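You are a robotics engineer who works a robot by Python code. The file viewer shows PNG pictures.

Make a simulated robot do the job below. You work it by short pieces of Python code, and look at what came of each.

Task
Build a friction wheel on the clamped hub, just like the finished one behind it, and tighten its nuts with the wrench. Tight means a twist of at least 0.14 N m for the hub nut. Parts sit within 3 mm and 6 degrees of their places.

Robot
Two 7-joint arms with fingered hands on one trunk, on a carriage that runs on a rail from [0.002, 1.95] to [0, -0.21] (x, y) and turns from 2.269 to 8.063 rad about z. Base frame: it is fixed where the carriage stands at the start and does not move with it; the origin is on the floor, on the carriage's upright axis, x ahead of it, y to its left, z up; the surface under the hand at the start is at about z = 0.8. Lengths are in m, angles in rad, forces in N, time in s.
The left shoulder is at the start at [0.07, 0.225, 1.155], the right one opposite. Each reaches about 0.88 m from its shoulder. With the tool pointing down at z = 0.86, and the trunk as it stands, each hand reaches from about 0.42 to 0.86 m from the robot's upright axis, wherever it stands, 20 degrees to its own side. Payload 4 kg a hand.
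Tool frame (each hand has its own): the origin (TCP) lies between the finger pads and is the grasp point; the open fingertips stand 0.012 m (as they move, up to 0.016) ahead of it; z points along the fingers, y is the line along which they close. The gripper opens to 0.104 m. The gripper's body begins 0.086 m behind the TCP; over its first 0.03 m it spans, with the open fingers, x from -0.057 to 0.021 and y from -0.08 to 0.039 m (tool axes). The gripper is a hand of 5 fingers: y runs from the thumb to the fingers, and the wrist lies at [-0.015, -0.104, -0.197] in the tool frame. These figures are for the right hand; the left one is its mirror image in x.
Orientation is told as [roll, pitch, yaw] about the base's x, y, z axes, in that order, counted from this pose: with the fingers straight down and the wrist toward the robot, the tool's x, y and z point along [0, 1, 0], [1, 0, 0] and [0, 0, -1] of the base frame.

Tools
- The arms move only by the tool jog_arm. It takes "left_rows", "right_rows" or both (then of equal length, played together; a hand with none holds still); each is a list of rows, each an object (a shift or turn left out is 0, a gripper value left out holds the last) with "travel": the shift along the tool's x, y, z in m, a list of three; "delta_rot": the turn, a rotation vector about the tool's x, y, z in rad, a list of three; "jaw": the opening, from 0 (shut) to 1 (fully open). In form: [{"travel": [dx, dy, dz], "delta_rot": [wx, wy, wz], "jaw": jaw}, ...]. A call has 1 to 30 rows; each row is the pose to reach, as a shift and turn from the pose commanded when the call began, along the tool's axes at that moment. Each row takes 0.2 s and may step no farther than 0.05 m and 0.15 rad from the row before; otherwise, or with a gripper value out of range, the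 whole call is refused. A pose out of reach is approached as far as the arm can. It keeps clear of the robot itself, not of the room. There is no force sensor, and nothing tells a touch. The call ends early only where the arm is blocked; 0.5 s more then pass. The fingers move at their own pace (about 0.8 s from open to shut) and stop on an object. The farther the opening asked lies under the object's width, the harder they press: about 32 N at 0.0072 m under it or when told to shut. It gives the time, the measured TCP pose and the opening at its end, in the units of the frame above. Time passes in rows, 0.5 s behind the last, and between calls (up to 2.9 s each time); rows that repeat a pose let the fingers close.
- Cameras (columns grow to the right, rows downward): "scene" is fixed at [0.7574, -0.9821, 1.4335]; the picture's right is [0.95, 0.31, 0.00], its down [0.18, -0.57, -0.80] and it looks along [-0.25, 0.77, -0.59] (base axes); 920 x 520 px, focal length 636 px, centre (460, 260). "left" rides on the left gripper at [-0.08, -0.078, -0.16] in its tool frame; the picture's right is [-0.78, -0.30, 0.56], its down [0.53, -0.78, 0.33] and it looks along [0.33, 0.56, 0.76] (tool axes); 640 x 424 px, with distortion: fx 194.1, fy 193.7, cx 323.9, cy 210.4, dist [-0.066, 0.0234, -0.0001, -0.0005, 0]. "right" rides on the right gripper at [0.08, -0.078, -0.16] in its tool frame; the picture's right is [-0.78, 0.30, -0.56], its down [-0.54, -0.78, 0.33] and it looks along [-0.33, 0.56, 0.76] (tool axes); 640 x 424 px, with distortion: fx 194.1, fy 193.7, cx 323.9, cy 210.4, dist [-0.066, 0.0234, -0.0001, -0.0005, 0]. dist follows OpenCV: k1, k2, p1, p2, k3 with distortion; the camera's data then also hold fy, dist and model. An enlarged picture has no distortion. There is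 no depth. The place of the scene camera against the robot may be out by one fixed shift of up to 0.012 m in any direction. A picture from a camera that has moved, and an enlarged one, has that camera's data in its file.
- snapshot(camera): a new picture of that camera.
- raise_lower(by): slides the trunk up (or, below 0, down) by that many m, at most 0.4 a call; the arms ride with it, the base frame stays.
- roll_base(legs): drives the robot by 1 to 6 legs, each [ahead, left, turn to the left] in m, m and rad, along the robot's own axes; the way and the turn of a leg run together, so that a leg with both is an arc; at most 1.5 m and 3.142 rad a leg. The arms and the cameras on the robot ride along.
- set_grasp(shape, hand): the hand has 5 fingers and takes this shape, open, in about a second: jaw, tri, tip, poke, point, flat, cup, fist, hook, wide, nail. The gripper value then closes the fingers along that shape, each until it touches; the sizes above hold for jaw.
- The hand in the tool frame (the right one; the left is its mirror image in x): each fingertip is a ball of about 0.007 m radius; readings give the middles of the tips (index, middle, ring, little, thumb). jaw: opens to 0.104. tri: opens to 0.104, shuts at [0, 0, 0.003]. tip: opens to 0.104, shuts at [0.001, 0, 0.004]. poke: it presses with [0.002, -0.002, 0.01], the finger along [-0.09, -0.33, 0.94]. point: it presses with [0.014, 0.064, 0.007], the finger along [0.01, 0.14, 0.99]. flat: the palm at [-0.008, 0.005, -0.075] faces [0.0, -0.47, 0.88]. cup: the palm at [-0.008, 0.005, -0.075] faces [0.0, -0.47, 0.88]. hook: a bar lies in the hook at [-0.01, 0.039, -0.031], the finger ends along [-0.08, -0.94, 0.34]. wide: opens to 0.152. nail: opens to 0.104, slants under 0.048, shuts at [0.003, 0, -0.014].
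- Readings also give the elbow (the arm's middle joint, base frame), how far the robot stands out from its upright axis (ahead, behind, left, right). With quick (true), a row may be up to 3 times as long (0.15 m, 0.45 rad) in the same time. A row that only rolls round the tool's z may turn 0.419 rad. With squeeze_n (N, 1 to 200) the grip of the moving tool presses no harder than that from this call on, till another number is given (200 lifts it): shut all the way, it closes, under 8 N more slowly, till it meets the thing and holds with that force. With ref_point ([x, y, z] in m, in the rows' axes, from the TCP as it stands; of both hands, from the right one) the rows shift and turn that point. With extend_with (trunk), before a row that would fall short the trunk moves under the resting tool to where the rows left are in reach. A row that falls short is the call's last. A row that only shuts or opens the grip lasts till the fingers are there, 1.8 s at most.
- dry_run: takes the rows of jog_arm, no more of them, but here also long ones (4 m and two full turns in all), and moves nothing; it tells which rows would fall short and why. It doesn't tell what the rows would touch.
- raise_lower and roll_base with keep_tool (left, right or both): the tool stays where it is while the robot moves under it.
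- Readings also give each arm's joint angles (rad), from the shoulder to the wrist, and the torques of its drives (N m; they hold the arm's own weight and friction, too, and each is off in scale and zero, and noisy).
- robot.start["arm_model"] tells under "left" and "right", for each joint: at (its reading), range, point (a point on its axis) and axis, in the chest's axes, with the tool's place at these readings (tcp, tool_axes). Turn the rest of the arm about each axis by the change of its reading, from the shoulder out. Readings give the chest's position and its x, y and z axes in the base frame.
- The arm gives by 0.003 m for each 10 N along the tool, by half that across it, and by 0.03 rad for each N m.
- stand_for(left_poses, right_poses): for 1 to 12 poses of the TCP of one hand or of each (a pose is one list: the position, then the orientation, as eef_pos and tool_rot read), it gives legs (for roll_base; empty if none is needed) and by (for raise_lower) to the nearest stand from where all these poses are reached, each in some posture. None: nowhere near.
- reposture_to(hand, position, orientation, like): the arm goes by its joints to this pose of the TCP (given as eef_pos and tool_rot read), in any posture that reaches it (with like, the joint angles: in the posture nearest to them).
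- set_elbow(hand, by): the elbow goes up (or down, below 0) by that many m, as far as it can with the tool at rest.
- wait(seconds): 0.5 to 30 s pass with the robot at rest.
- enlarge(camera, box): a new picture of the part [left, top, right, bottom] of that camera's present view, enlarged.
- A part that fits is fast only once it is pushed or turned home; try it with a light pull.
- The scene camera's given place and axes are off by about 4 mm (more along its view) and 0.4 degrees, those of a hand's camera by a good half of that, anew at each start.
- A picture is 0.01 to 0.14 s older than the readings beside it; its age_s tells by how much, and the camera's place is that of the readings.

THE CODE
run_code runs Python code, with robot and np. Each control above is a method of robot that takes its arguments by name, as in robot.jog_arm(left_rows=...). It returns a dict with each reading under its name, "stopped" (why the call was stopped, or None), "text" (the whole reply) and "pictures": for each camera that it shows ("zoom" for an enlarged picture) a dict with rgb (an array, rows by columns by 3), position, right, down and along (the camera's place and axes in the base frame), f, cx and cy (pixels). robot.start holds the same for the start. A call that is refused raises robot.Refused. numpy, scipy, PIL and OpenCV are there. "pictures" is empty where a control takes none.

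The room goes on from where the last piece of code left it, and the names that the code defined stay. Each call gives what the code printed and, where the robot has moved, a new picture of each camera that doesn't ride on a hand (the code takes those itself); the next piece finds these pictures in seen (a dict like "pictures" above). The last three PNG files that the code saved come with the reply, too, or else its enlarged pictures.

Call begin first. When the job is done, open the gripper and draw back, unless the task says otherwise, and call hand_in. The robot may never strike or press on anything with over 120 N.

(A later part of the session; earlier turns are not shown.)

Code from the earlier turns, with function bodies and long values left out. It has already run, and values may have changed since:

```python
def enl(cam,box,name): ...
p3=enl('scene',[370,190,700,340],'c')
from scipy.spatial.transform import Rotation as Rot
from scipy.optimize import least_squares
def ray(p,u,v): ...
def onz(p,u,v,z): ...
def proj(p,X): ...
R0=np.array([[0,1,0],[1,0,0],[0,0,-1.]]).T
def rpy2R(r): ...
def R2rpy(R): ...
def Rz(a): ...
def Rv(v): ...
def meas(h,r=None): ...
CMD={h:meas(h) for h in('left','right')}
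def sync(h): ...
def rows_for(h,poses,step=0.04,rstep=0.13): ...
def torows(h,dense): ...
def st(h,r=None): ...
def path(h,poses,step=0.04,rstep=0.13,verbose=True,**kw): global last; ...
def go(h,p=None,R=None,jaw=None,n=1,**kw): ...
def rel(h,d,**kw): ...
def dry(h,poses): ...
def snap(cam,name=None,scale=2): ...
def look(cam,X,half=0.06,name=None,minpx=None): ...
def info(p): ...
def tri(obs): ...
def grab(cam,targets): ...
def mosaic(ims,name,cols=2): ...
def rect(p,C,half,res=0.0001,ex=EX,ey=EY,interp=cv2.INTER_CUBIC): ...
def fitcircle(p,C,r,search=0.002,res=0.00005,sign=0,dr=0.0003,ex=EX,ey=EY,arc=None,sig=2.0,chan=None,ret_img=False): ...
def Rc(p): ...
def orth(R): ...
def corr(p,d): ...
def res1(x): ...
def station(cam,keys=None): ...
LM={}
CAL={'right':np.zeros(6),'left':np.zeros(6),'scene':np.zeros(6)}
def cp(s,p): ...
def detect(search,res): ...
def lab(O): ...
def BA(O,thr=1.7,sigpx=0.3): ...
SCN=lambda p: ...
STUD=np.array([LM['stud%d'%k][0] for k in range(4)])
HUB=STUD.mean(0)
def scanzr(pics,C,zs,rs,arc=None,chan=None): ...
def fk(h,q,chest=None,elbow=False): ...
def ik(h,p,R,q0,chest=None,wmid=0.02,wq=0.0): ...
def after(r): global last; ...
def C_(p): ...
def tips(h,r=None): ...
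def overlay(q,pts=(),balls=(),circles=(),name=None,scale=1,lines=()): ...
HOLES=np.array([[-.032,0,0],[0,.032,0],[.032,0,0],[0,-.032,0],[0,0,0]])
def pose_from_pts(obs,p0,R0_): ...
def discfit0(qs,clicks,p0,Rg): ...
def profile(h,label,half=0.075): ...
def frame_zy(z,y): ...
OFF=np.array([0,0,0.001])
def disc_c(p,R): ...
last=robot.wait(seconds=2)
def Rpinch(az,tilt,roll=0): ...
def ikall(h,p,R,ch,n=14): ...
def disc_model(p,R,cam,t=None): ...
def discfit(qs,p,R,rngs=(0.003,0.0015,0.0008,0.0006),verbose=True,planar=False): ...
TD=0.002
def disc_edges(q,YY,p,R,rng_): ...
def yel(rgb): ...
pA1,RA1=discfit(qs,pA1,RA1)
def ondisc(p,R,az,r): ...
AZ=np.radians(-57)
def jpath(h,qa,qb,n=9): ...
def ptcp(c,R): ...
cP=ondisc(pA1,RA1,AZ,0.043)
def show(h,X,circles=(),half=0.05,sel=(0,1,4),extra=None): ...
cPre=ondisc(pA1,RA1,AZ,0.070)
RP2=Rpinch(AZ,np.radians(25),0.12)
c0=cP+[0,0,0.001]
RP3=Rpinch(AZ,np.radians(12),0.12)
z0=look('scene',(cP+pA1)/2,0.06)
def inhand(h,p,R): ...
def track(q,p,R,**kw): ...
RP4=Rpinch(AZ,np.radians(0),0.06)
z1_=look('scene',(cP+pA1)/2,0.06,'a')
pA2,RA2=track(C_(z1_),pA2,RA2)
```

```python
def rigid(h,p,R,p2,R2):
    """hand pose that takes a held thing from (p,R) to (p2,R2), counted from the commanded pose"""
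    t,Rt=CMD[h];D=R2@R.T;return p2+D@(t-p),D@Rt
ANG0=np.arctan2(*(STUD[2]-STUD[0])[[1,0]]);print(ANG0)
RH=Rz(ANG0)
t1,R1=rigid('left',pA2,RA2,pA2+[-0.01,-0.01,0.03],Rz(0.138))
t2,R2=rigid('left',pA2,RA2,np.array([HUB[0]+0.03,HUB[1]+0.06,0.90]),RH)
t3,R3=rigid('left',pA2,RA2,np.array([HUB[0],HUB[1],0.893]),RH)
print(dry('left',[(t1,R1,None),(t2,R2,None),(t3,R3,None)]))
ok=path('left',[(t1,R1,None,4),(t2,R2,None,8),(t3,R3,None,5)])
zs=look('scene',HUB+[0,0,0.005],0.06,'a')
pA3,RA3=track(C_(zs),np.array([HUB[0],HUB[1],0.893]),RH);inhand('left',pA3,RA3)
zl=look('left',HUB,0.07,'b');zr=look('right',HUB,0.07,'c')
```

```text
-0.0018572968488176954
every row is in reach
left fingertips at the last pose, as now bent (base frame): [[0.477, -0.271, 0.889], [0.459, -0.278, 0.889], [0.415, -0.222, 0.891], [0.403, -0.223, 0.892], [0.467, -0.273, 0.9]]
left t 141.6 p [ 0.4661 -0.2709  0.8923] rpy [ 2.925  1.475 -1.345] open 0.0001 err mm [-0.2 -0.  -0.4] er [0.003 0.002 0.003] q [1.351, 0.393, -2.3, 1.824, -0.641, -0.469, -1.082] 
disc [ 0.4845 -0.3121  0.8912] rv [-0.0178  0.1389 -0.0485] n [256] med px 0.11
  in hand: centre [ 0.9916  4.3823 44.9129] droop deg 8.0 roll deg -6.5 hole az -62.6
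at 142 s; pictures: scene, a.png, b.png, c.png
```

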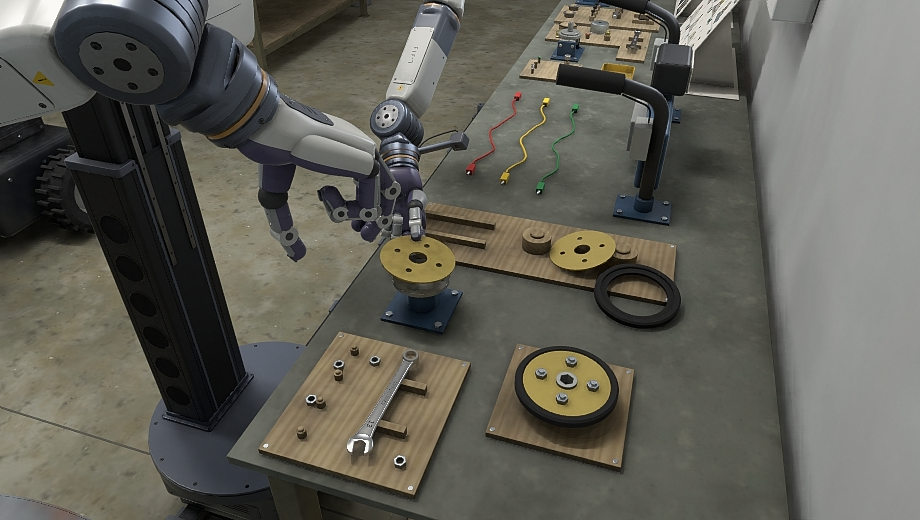

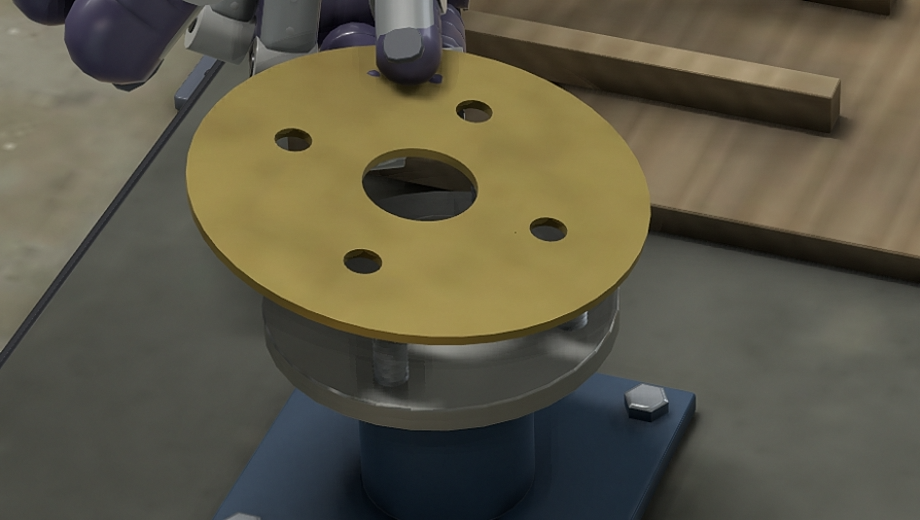

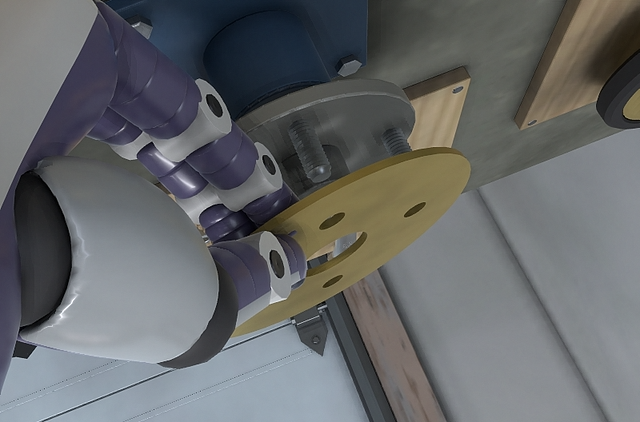

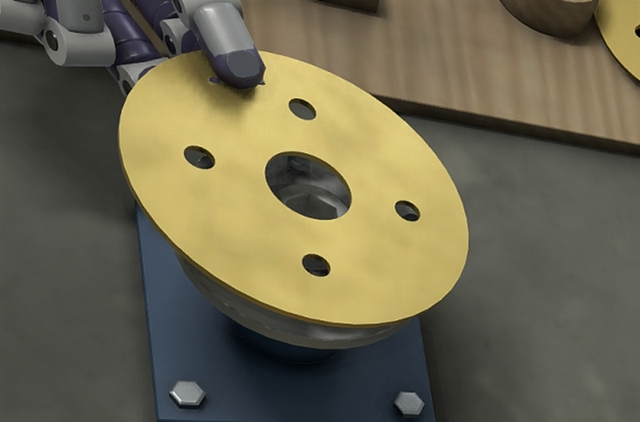

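```python
t3,R3=rigid('left',pA3,RA3,np.array([HUB[0],HUB[1],0.891]),RH)
path('left',[(t3,R3,None,5)])
path('right',[([0.57,-0.46,0.95],Rz(0.1)@R0,None)])
zs=look('scene',HUB+[0,0,0.005],0.06,'a')
pA3,RA3=track(C_(zs),np.array([HUB[0],HUB[1],0.891]),RH);inhand('left',pA3,RA3);print(last['left_fingertips'])
zr=look('right',HUB,0.065,'b');track(C_(zr),pA3,RA3)
snap('right','c');
```

```text
left t 143.1 p [ 0.469  -0.2723  0.8905] rpy [-2.464  1.386 -0.414] open 0.0001 err mm [ 0.9 -1.4 -0.1] er [ 0.    -0.003  0.   ] q [1.255, 0.405, -2.241, 1.82, -0.618, -0.602, -1.285] 
right t 145.1 p [ 0.5695 -0.4618  0.9503] rpy [ 0.002 -0.002  0.098] open 0.0464 err mm [-0.5 -1.8  0.3] er [ 0.002 -0.002 -0.002] q [0.833, 1.007, -1.018, 1.878, 0.761, -1.089, 0.766] 
disc [ 0.4265 -0.1826  0.7861] rv [ 0.0567 -0.0019  0.2993] n [35] med px 0.15
  in hand: centre [   7.4304   87.6809 -112.9037] droop deg 11.3 roll deg -5.4 hole az -80.0
[[-0.005, 0.0048, 0.0035], [0.0095, 0.0041, 0.0031], [0.0252, -0.0047, -0.0663], [0.037, -0.0059, -0.0703], [0.0006, -0.0075, 0.0027]]
Traceback (most recent call last):
  File "code52", line 7, in <module>
    zr=look('right',HUB,0.065,'b');track(C_(zr),pA3,RA3)
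                                   ~~~~~^^^^^^^^^^^^^^^^
  File "code50", line 6, in track
    def track(q,p,R,**kw): return discfit([q],p,R,rngs=(0.008,0.005,0.003,0.0015,0.0008,0.0006),**kw)
                                  ~~~~~~~^^^^^^^^^^^^^^^^^^^^^^^^^^^^^^^^^^^^^^^^^^^^^^^^^^^^^^^^^^^^
  File "code39", line 39, in discfit
    o=least_squares(f,np.zeros(3 if planar else 6),x_scale=1e-3,loss='cauchy',f_scale=max(0.5,rg*700))
  File "code39", line 38, in f
    return np.concatenate([((proj(q,p+x[:3]+X@R2.T)-E)*n).sum(1) for q,(X,E,n) in zip(qs,D) if len(X)])
           ~~~~~~~~~~~~~~^^^^^^^^^^^^^^^^^^^^^^^^^^^^^^^^^^^^^^^^^^^^^^^^^^^^^^^^^^^^^^^^^^^^^^^^^^^^^^
ValueError: need at least one array to concatenate
at 145 s; pictures: scene, a.png, b.png
```

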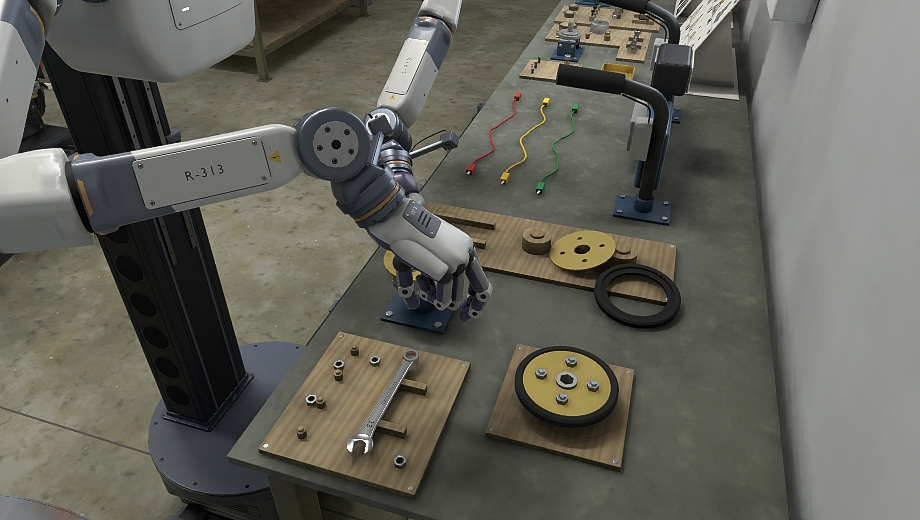

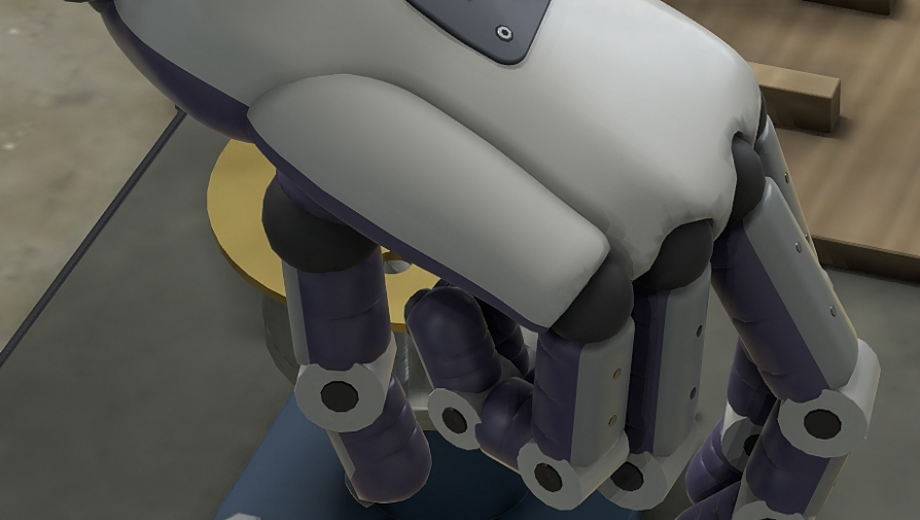

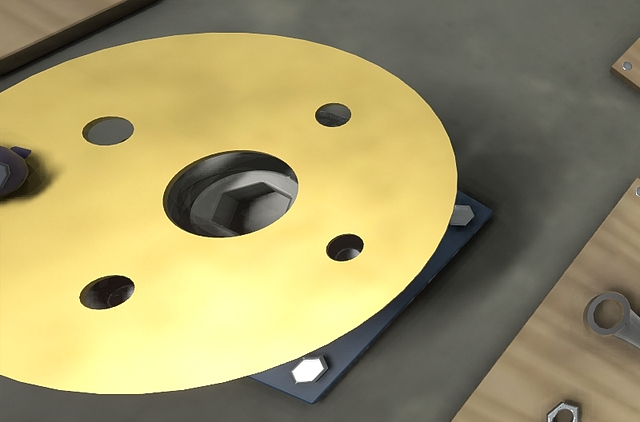

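```python
path('right',[([0.40,-0.44,0.97],Rz(0.8)@R0,None)])
for k,u in (('ds0',(171,91)),('ds1',(88,212)),('ds2',(843,208))):
    X=onz(SCN(p3),*u,0.808)
    LM[k]=[X,0.0029]
    z=C_(look('scene',X,0.015));Cn,rr,sc_,im=fitcircle(z,X,0.0029,search=0.002,res=0.0001,chan=[-1,0,1.3],sign=-1);print(k,X,Cn,rr,sc_)
    if sc_>1.8: LM[k][0]=Cn
    else: del LM[k]
def localize(cam,keys=None,verbose=True,search=0.004):
    p=corr(snap(cam),CAL[cam]);H,W=p['rgb'].shape[:2];O=[]
    for k,(X,r) in LM.items():
        if keys is not None and k not in keys: continue
        if keys is None and k[1]!='s': continue
        d=(X-p['position'])@p['along']
        if d<0.06 or np.linalg.norm(X-p['position'])>0.6: continue
        u,v=proj(p,X)[0]
        if not(12<u<W-12 and 12<v<H-12): continue
        z=look(cam,X,0.012,minpx=30);q=C_(z)
        Cn,rr,sc_,im=fitcircle(q,X,r,search=search,res=0.00012,dr=0,chan=[-1,0,1.3] if k[1]=='s' else None,sign=-1 if k[1]=='s' else 0)
        if sc_>1.7: O.append((z,X,proj(q,Cn)[0],k))
    def f(x):
        r=np.concatenate([(proj(corr(z,CAL[cam]+x),X)[0]-uv)/0.3 for z,X,uv,k in O])
        r=np.sign(r)*np.sqrt(9*np.log1p(r*r/9))
        return np.r_[r,x[:3]/0.001,x[3:]/0.003]
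    if not O: print('no landmarks');return CAL[cam].copy()
    g=lambda x:np.r_[np.concatenate([(proj(corr(z,CAL[cam]+x),X)[0]-uv)/1.0 for z,X,uv,k in O]),x[:3]/0.001,x[3:]/0.003]
    o=least_squares(f,least_squares(g,np.zeros(6),x_scale=1e-3).x,x_scale=1e-3)
    if verbose: print(cam,'loc',[o_[3] for o_ in O],'d',np.round(o.x*1000,2),'res',np.round(np.abs(o.fun[:-6]).max()*0.3,2))
    return CAL[cam]+o.x
dR=localize('right')
def mdisc(p,R,dR=None,names=('a','b')):
    zs=C_(look('scene',p,0.06));zr=corr(look('right',p,0.065),CAL['right'] if dR is None else dR)
    p,R=track(zs,p,R,verbose=False)
    p,R=discfit([zs,zr],p,R,rngs=(0.002,0.001,0.0006,0.0006))
    print('  off hub mm',np.round((p-HUB)*1000,2),' holes-studs',np.round((p+HOLES[:4]@R.T-TD*R[:,2]-STUD)*1000,1).tolist())
    for z,nm in zip((zs,zr),names): overlay(z,circles=disc_c(p,R),name=nm,scale=1 if z is zs else 2)
    return p,R
pA3,RA3=mdisc(np.array([HUB[0],HUB[1],0.891]),RH,dR);inhand('left',pA3,RA3);print(last['left_fingertips'])
```

```text
right t 146.7 p [ 0.4003 -0.4404  0.9707] rpy [-0.002 -0.002  0.798] open 0.0464 err mm [ 0.3 -0.4  0.7] er [ 0.    -0.003 -0.002] q [0.702, 1.442, -1.049, 2.295, 1.213, -0.737, 0.082] 
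ds0 [ 0.4063 -0.0439  0.808 ] [ 0.4066 -0.0436  0.808 ] 0.0030312594423483183 2.7547774332865202
ds1 [ 0.4057 -0.1895  0.808 ] [ 0.4044 -0.1915  0.808 ] 0.0028873750473781086 0.23184057013754594
ds2 [ 0.8376 -0.044   0.808 ] [ 0.8376 -0.0441  0.808 ] 0.00296416237612342 3.26027945254993
right loc ['ns0', 'ns2', 'ns3'] d [ 0.45  1.54  1.22  0.79 -1.18  1.44] res 0.24
disc [ 0.4883 -0.3117  0.8929] rv [-0.0091 -0.0348  0.0185] n [254, 253] med px 0.30
  off hub mm [-0.03 -0.49 14.96]  holes-studs [[0.1, -1.2, 11.9], [-0.6, -0.5, 12.7], [-0.0, 0.2, 14.1], [0.7, -0.5, 13.2]]
  in hand: centre [ 1.0975  2.6908 44.3019] droop deg 7.0 roll deg -5.1 hole az -63.7
[[-0.0061, 0.005, 0.0037], [0.0076, 0.004, 0.0028], [0.0252, -0.0047, -0.0663], [0.037, -0.0059, -0.0703], [0.0006, -0.0075, 0.0027]]
at 147 s; pictures: scene, a.png, b.png
```

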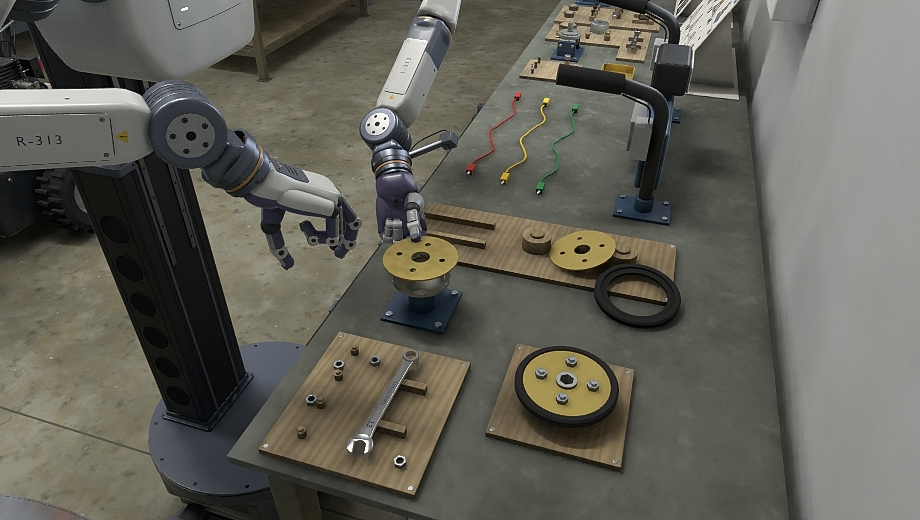

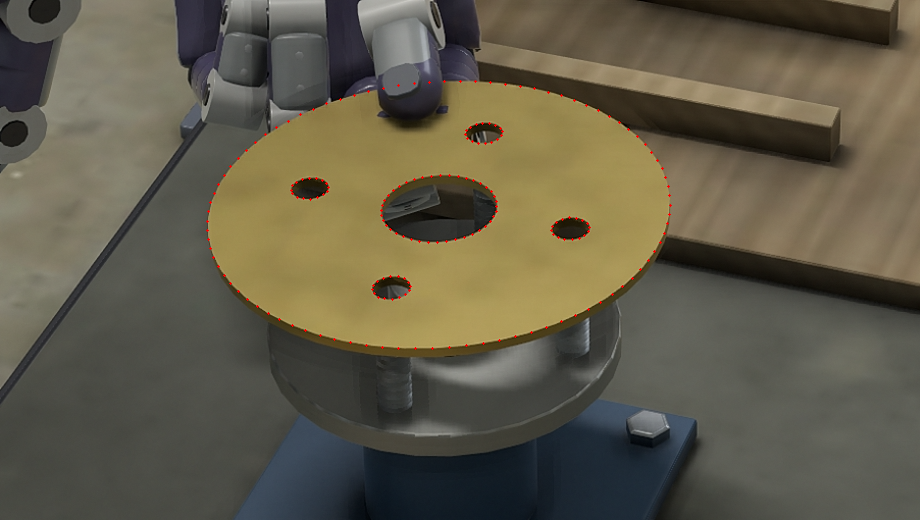

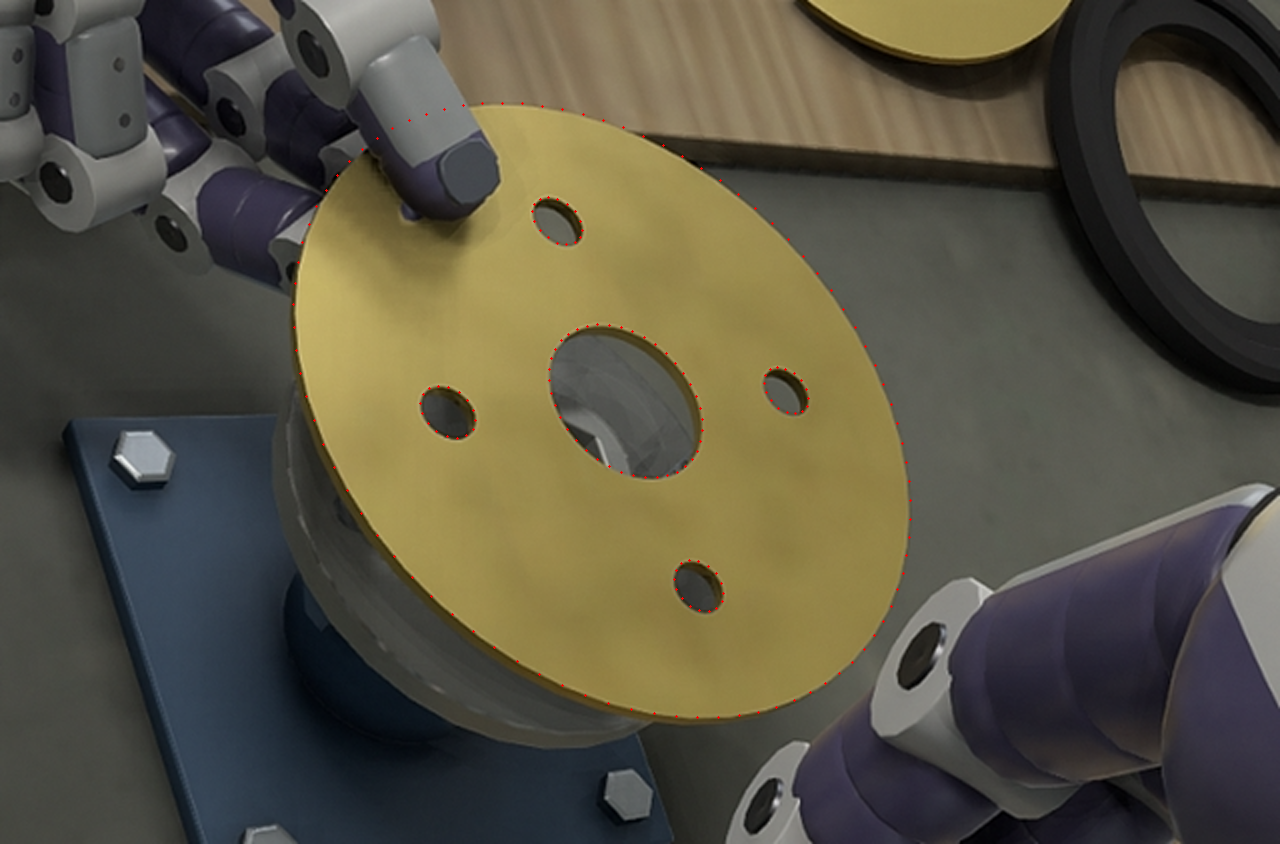

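```python
tg=np.array([HUB[0],HUB[1],0.878+TD+0.0025])
t3,R3=rigid('left',pA3,RA3,tg,RH)
path('left',[(t3,R3,None,5),(t3,R3,None,1)])
pA3,RA3=mdisc(tg,RH,dR);inhand('left',pA3,RA3)
zs=C_(look('scene',HUB,0.03));overlay(zs,circles=[(s,0.00295) for s in STUD],name='c');
```

```text
left t 148.4 p [ 0.4684 -0.2697  0.8809] rpy [-2.508  1.42  -0.478] open 0.0001 err mm [-0.5  0.3 -0.3] er [-0.001 -0.004  0.   ] q [1.251, 0.41, -2.239, 1.794, -0.627, -0.539, -1.262] 
disc [ 0.4882 -0.3113  0.8849] rv [-0.0229 -0.147   0.0089] n [252, 192] med px 0.32
  off hub mm [-0.12 -0.02  6.93]  holes-studs [[0.6, -0.5, 0.3], [-0.1, -0.1, 4.3], [-0.2, 0.3, 9.6], [0.5, -0.0, 5.6]]
  in hand: centre [ 0.5216  0.5635 46.2965] droop deg 2.1 roll deg 1.9 hole az -64.0
at 148 s; pictures: scene, a.png, b.png, c.png
```

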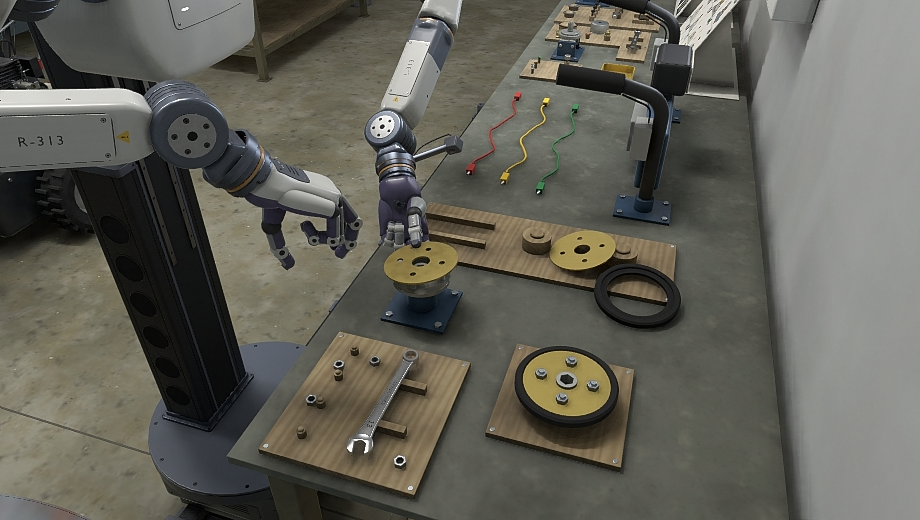

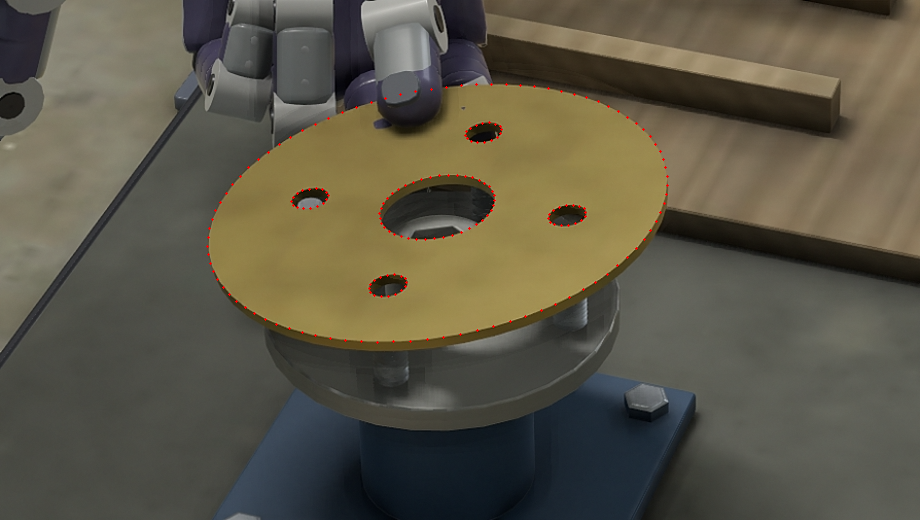

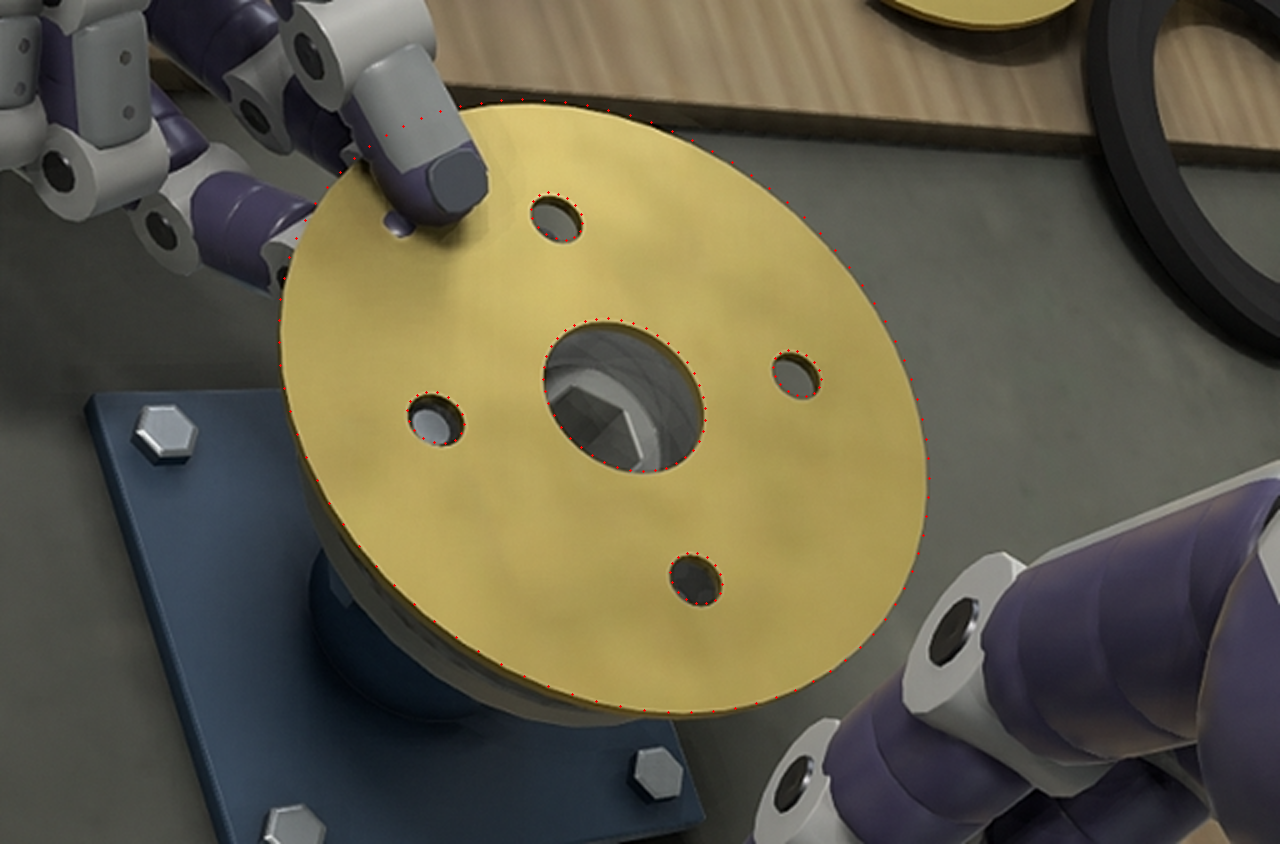

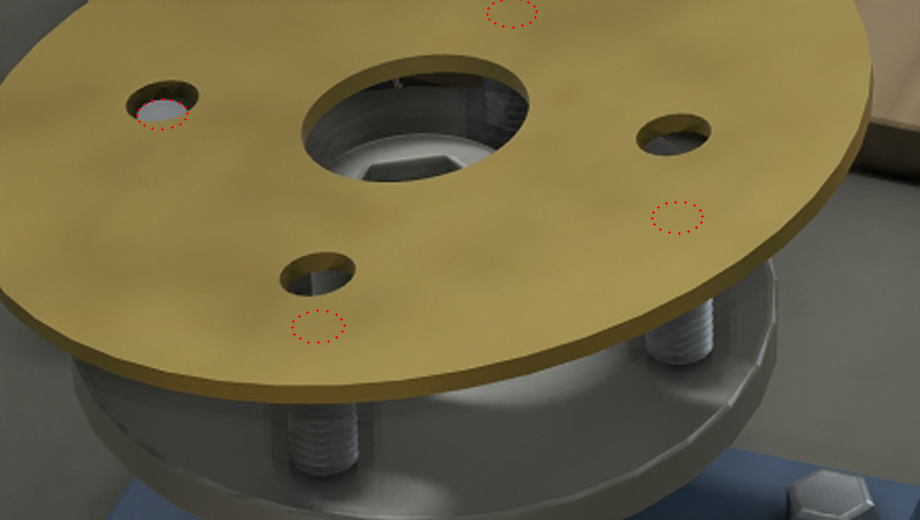

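```python
tg=np.array([HUB[0],HUB[1],0.878+TD+0.0005])
Rm=Rv(Rot.from_matrix(RA3@RH.T).as_rotvec()*np.array([0.35,0.35,0]))@RH
t3,R3=rigid('left',pA3,RA3,tg+[0,0,0.0025],Rm)
path('left',[(t3,R3,None,3),(t3-[0,0,0.004],R3,None,4),(t3-[0,0,0.004],R3,None,1)])
pA3,RA3=mdisc(tg,RH,dR);inhand('left',pA3,RA3)
zl=look('left',HUB,0.05,'c')
```

```text
left t 150.1 p [ 0.468  -0.2706  0.8783] rpy [-3.029  1.503 -1.009] open 0.0001 err mm [-1.2 -0.9  0.5] er [-0.003 -0.002 -0.001] q [1.295, 0.401, -2.253, 1.796, -0.541, -0.457, -1.237] 
disc [ 0.4891 -0.3115  0.8783] rv [-0.0152  0.0744 -0.0071] n [251, 168] med px 0.29
  off hub mm [ 0.82 -0.27  0.34]  holes-studs [[0.8, -0.1, 0.7], [0.8, -0.3, -2.1], [0.5, -0.5, -4.1], [0.5, -0.3, -1.2]]
  in hand: centre [-1.2287  2.099  45.9847] droop deg 4.9 roll deg -4.7 hole az -64.1
at 150 s; pictures: scene, a.png, b.png, c.png
```

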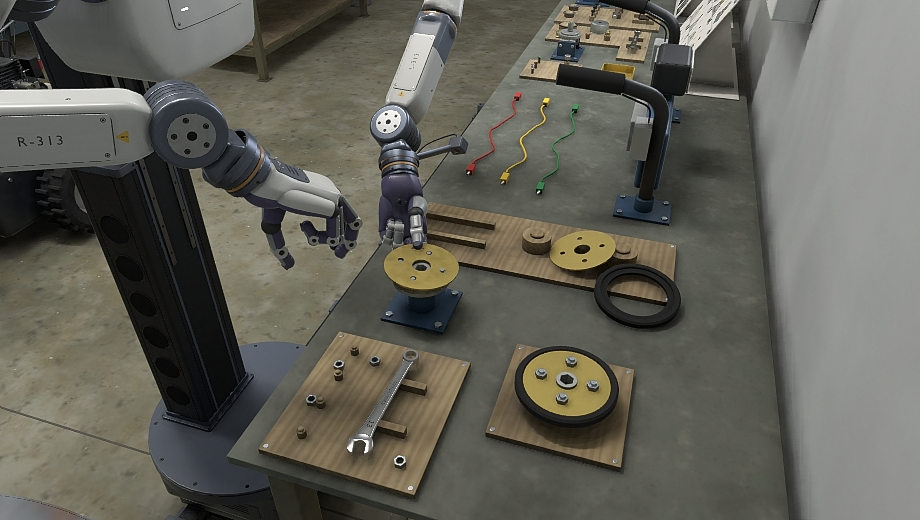

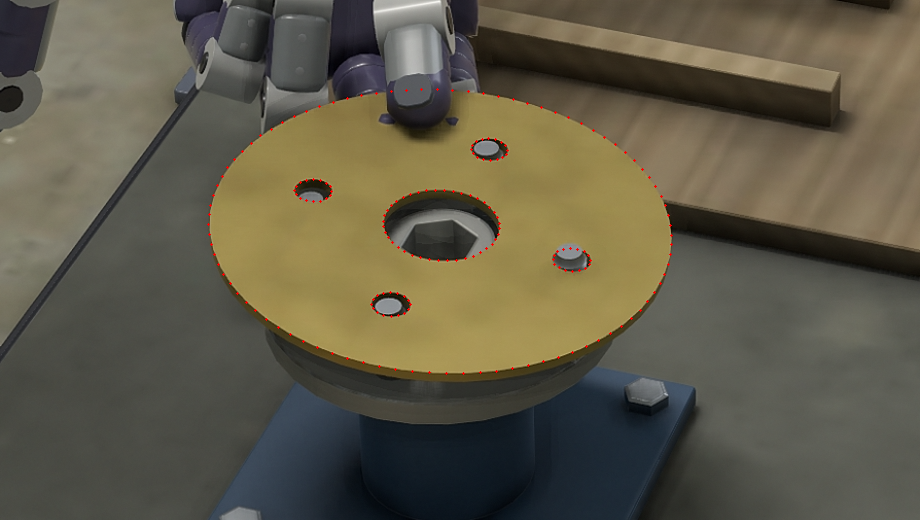

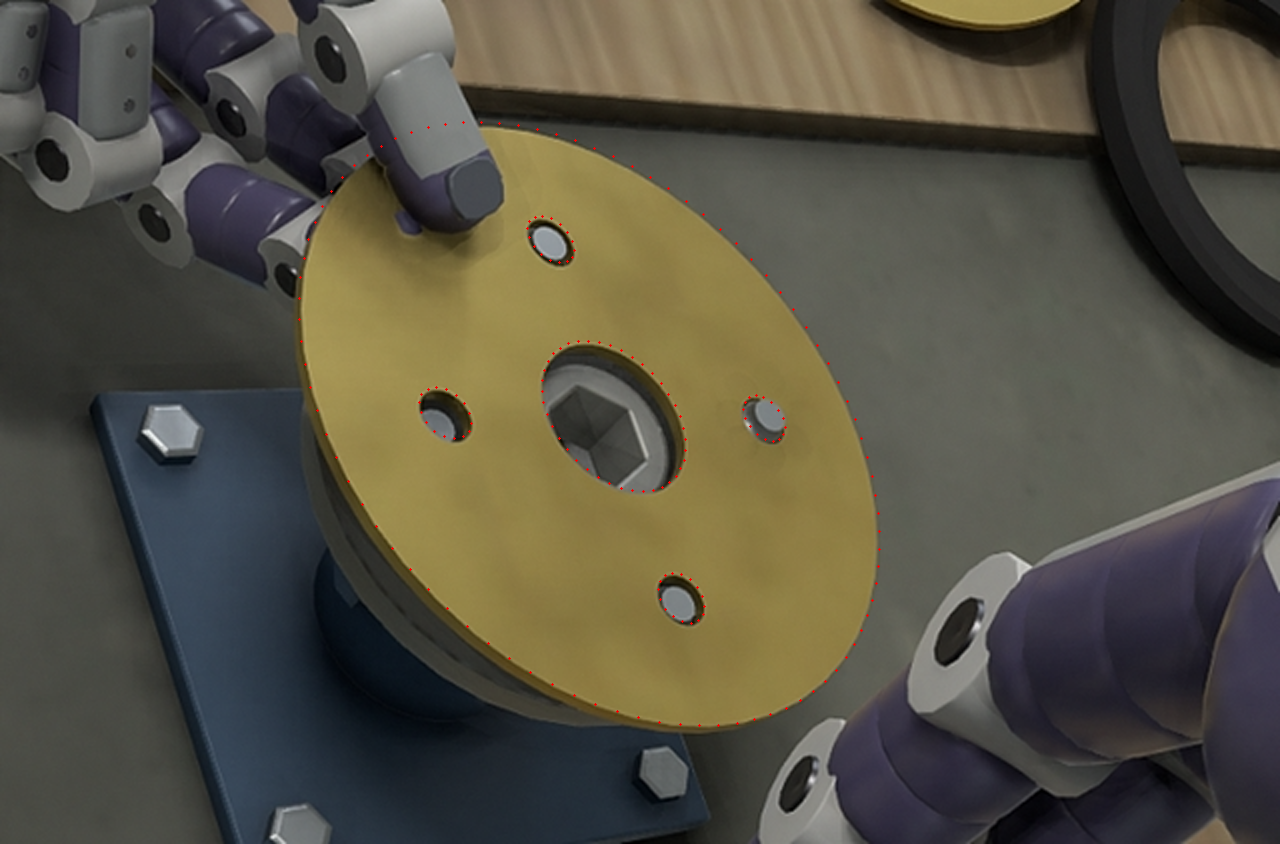

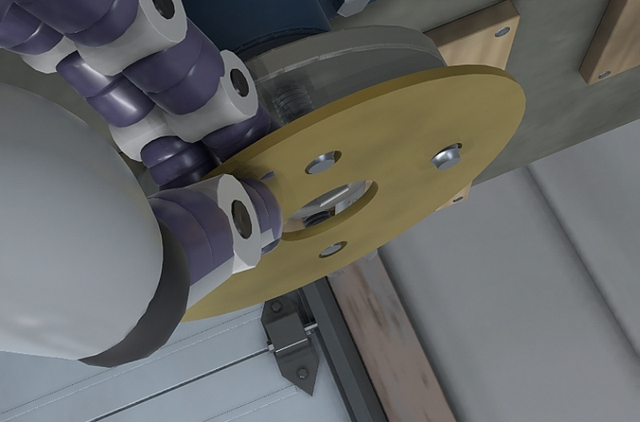

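```python
t,R=CMD['left'];out=-np.array([R[0,2],R[1,2],0]);out/=np.linalg.norm(out)
t=t+[-0.0004,0.0002,-0.002]
path('left',[(t,R,None,3)])
z0=look('scene',HUB,0.05)
path('left',[(t+[0,0,0.001]+out*0.001,R,0.06,2),(t+[0,0,0.001]+out*0.008,R,0.06,4)])
z1_=look('scene',HUB,0.05)
path('left',[(t+[0,0,0.001]+out*0.016,R,0.06,5),(t+[0,0,0.001]+out*0.035,R,0.06,3)])
z2_=look('scene',HUB,0.05)
mosaic([z0,z1_,z2_],'c',1)
pA3,RA3=mdisc(np.array([HUB[0],HUB[1],0.863]),RH,dR)
```

```text
left t 150.8 p [ 0.4693 -0.2705  0.8762] rpy [-3.029  1.505 -1.007] open 0.0001 err mm [ 0.5 -1.   0.4] er [-0.002 -0.001  0.001] q [1.292, 0.401, -2.251, 1.792, -0.545, -0.457, -1.237] 
left t 153.2 p [ 0.4652 -0.263   0.8769] rpy [-3.037  1.505 -1.017] open 0.0071 err mm [-0.2 -0.7  0.1] er [-0.002 -0.001 -0.001] q [1.288, 0.426, -2.251, 1.81, -0.56, -0.457, -1.239] 
left t 155.3 p [ 0.4529 -0.2388  0.8775] rpy [-3.028  1.504 -1.006] open 0.0073 err mm [-0.7 -0.8  0.7] er [-0.003 -0.002  0.001] q [1.276, 0.504, -2.258, 1.866, -0.611, -0.457, -1.248] 
disc [ 0.4888 -0.3124  0.8622] rv [-0.0033 -0.0034 -0.0092] n [190, 131] med px 0.37
  off hub mm [  0.55  -1.19 -15.76]  holes-studs [[0.6, -1.0, -17.9], [0.8, -1.2, -17.8], [0.5, -1.4, -17.7], [0.3, -1.2, -17.7]]
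at 155 s; pictures: scene, c.png, a.png, b.png
```

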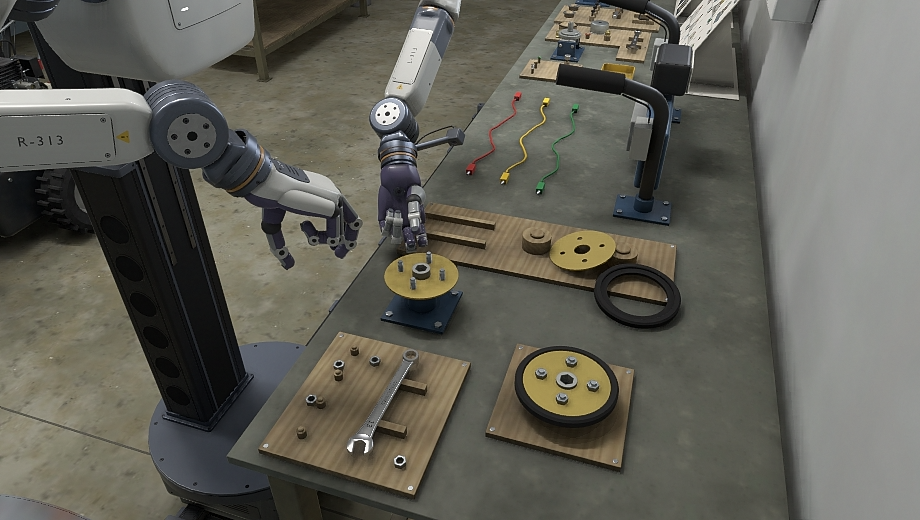

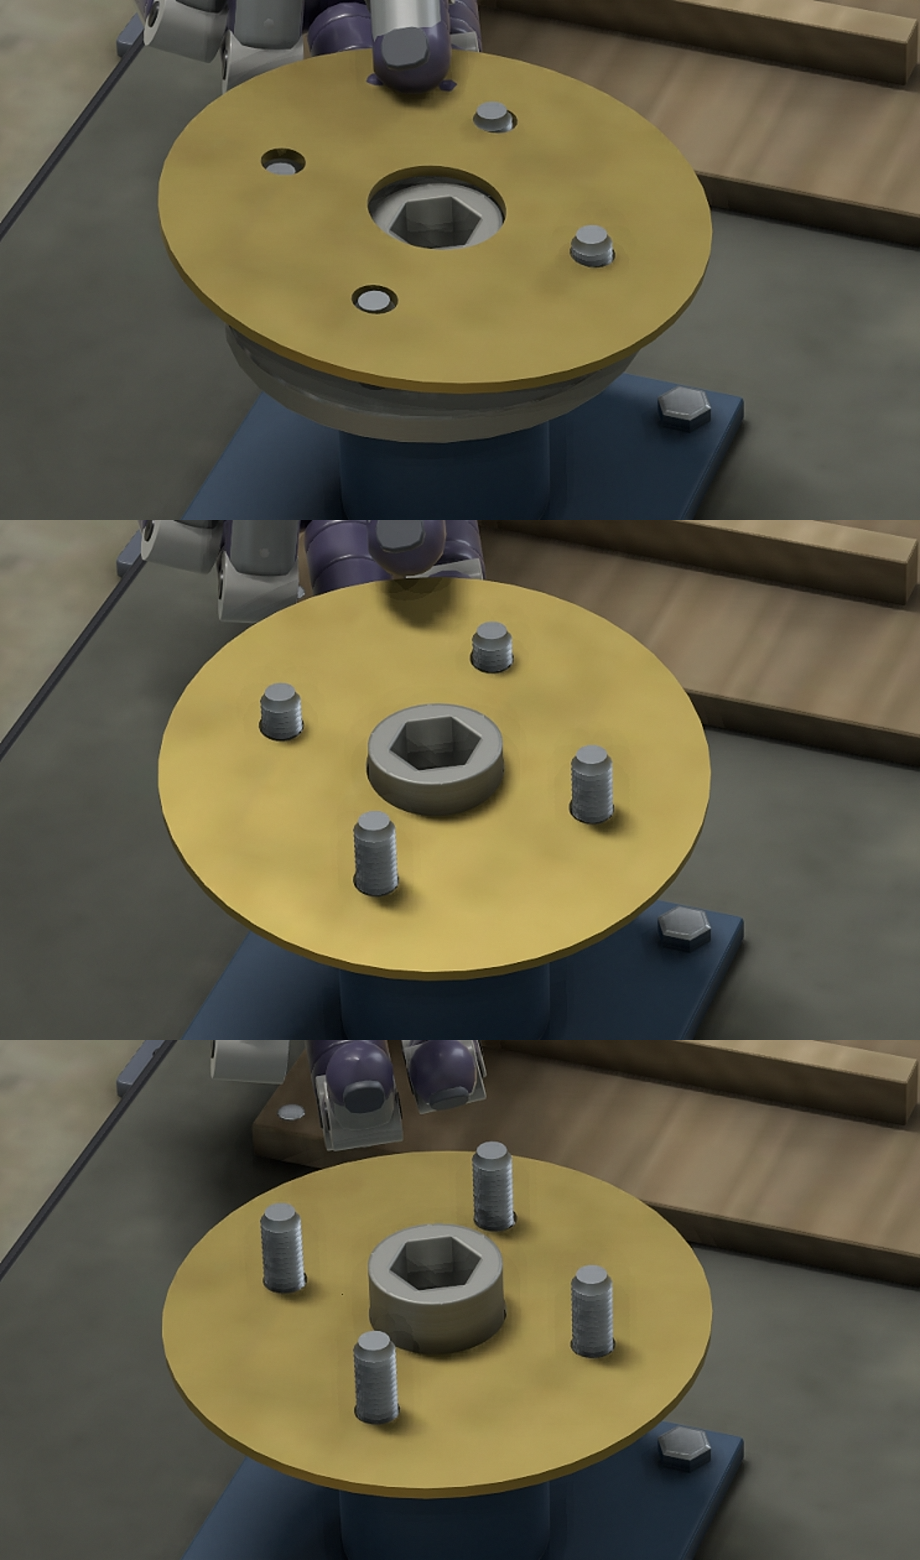

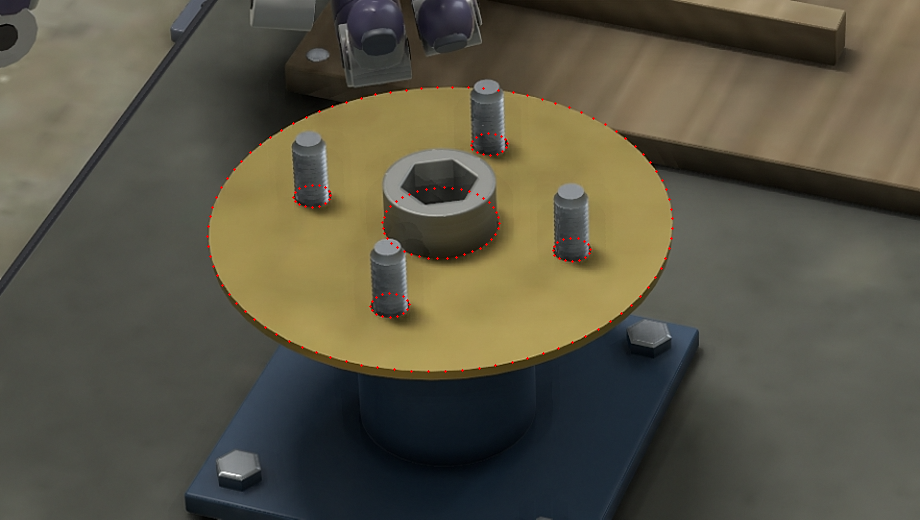

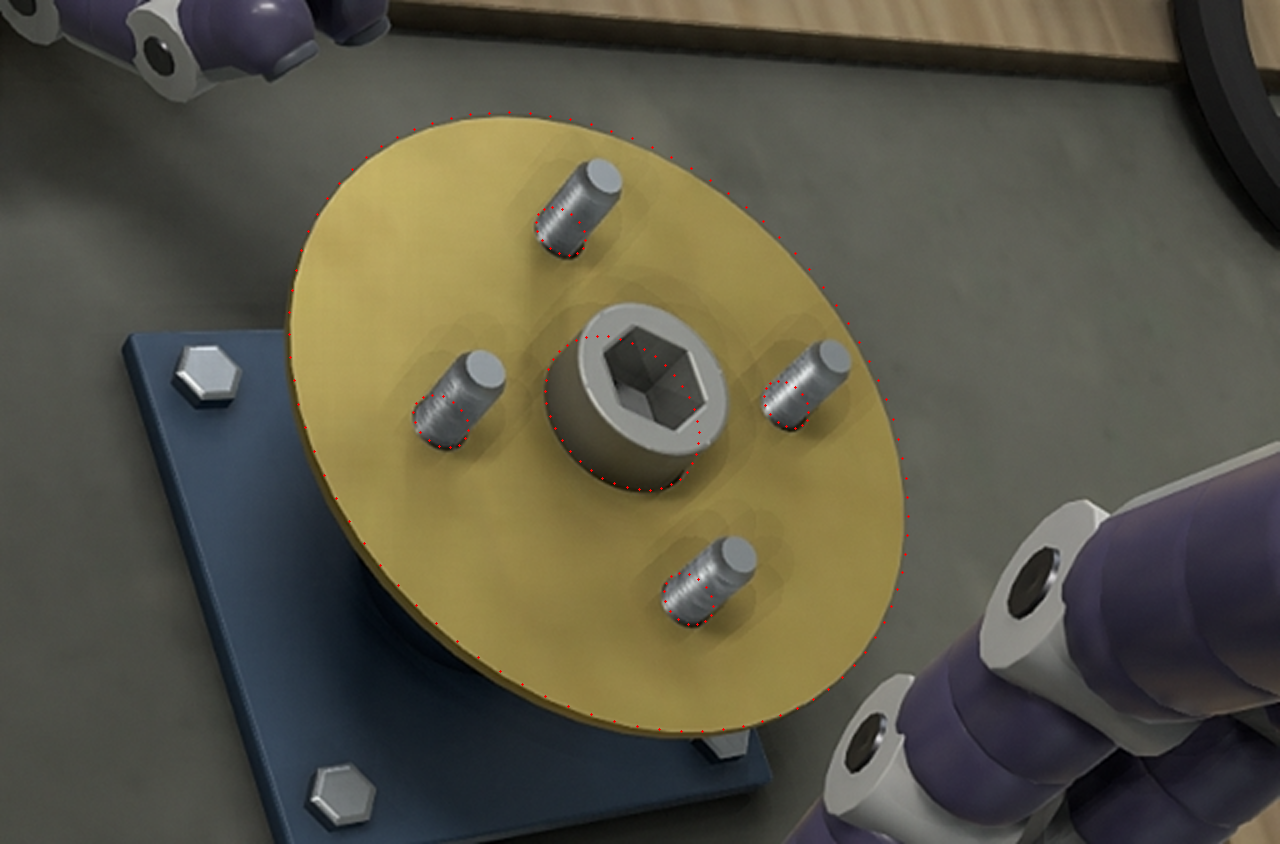

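```python
dR2=localize('right',keys=['ns0','ns1','ns2','ns3','stud0','stud1','stud2','stud3','fs0'])
pA3,RA3=mdisc(np.array([HUB[0],HUB[1],0.861]),RH,dR2)
path('left',[([0.43,-0.17,0.93],Rpinch(np.radians(-62),0.15),None),([0.43,-0.12,1.0],Rpinch(np.radians(-62),0.35),None)])
path('right',[([0.50,-0.42,1.02],Rz(0.4)@R0,None)])
after(robot.raise_lower(by=-0.09,keep_tool='both'));print(last['chest position']);st('left')
print(dry('right',[([0.68,-0.28,0.98],Rz(0.2)@R0,None),([0.76,-0.24,0.90],Rz(0.2)@R0,None)]))
path('right',[([0.68,-0.28,0.98],Rz(0.2)@R0,None),([0.77,-0.245,0.90],Rz(0.2)@R0,None)])
RC0=np.array([0.787,-0.195,0.815])
dR=localize('right')
zr=look('right',RC0,0.08,'a');zs=look('scene',RC0,0.06,'b')
```

```text
right loc ['stud0', 'stud1', 'stud2', 'stud3', 'ns0', 'ns2', 'ns3'] d [ 0.69  1.41 -0.08  2.2  -3.32  2.13] res 0.66
disc [ 0.4885 -0.3115  0.8614] rv [-0.0019 -0.0012 -0.0089] n [193, 210] med px 0.17
  off hub mm [  0.21  -0.22 -16.59]  holes-studs [[0.3, 0.0, -18.6], [0.4, -0.3, -18.6], [0.2, -0.4, -18.6], [0.0, -0.2, -18.6]]
left t 157.0 p [ 0.43   -0.1213  0.9975] rpy [-0.008  1.221  2.051] open 0.0076 err mm [ 0.  -1.3 -2.5] er [ 0.001 -0.003 -0.001] q [2.044, 0.675, -2.56, 2.328, 0.688, -0.393, -2.101] 
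right t 158.3 p [ 0.5002 -0.4216  1.0212] rpy [0.003 0.003 0.396] open 0.0467 err mm [ 0.2 -1.6  1.2] er [ 0.002  0.004 -0.004] q [0.916, 1.136, -0.993, 2.149, 1.002, -1.133, 0.579] 
[-0.0005, -0.1902, 1.1834]
left t 160.3 p [ 0.4301 -0.1201  1.0007] rpy [-0.01   1.222  2.051] open 0.0076 err mm [0. 0. 0.] er [0. 0. 0.] q [2.374, 0.695, -2.56, 2.395, 1.339, -0.358, -2.55] 
every row is in reach
right fingertips at the last pose, as now bent (base frame): [[0.789, -0.224, 0.895], [0.793, -0.241, 0.895], [0.759, -0.264, 0.954], [0.759, -0.276, 0.961], [0.73, -0.245, 0.896]]
right t 162.8 p [ 0.7703 -0.2424  0.8987] rpy [-0.002  0.002  0.206] open 0.0467 err mm [ 0.3  2.6 -1.3] er [-0.002  0.002  0.006] q [1.258, 0.127, -1.121, 0.801, 0.801, -1.037, 0.447] 
right loc ['fs0', 'fs2', 'ds2'] d [ 1.84  0.57  1.52 -1.53 -4.13  0.93] res 0.66
at 163 s; pictures: scene, a.png, b.png
```

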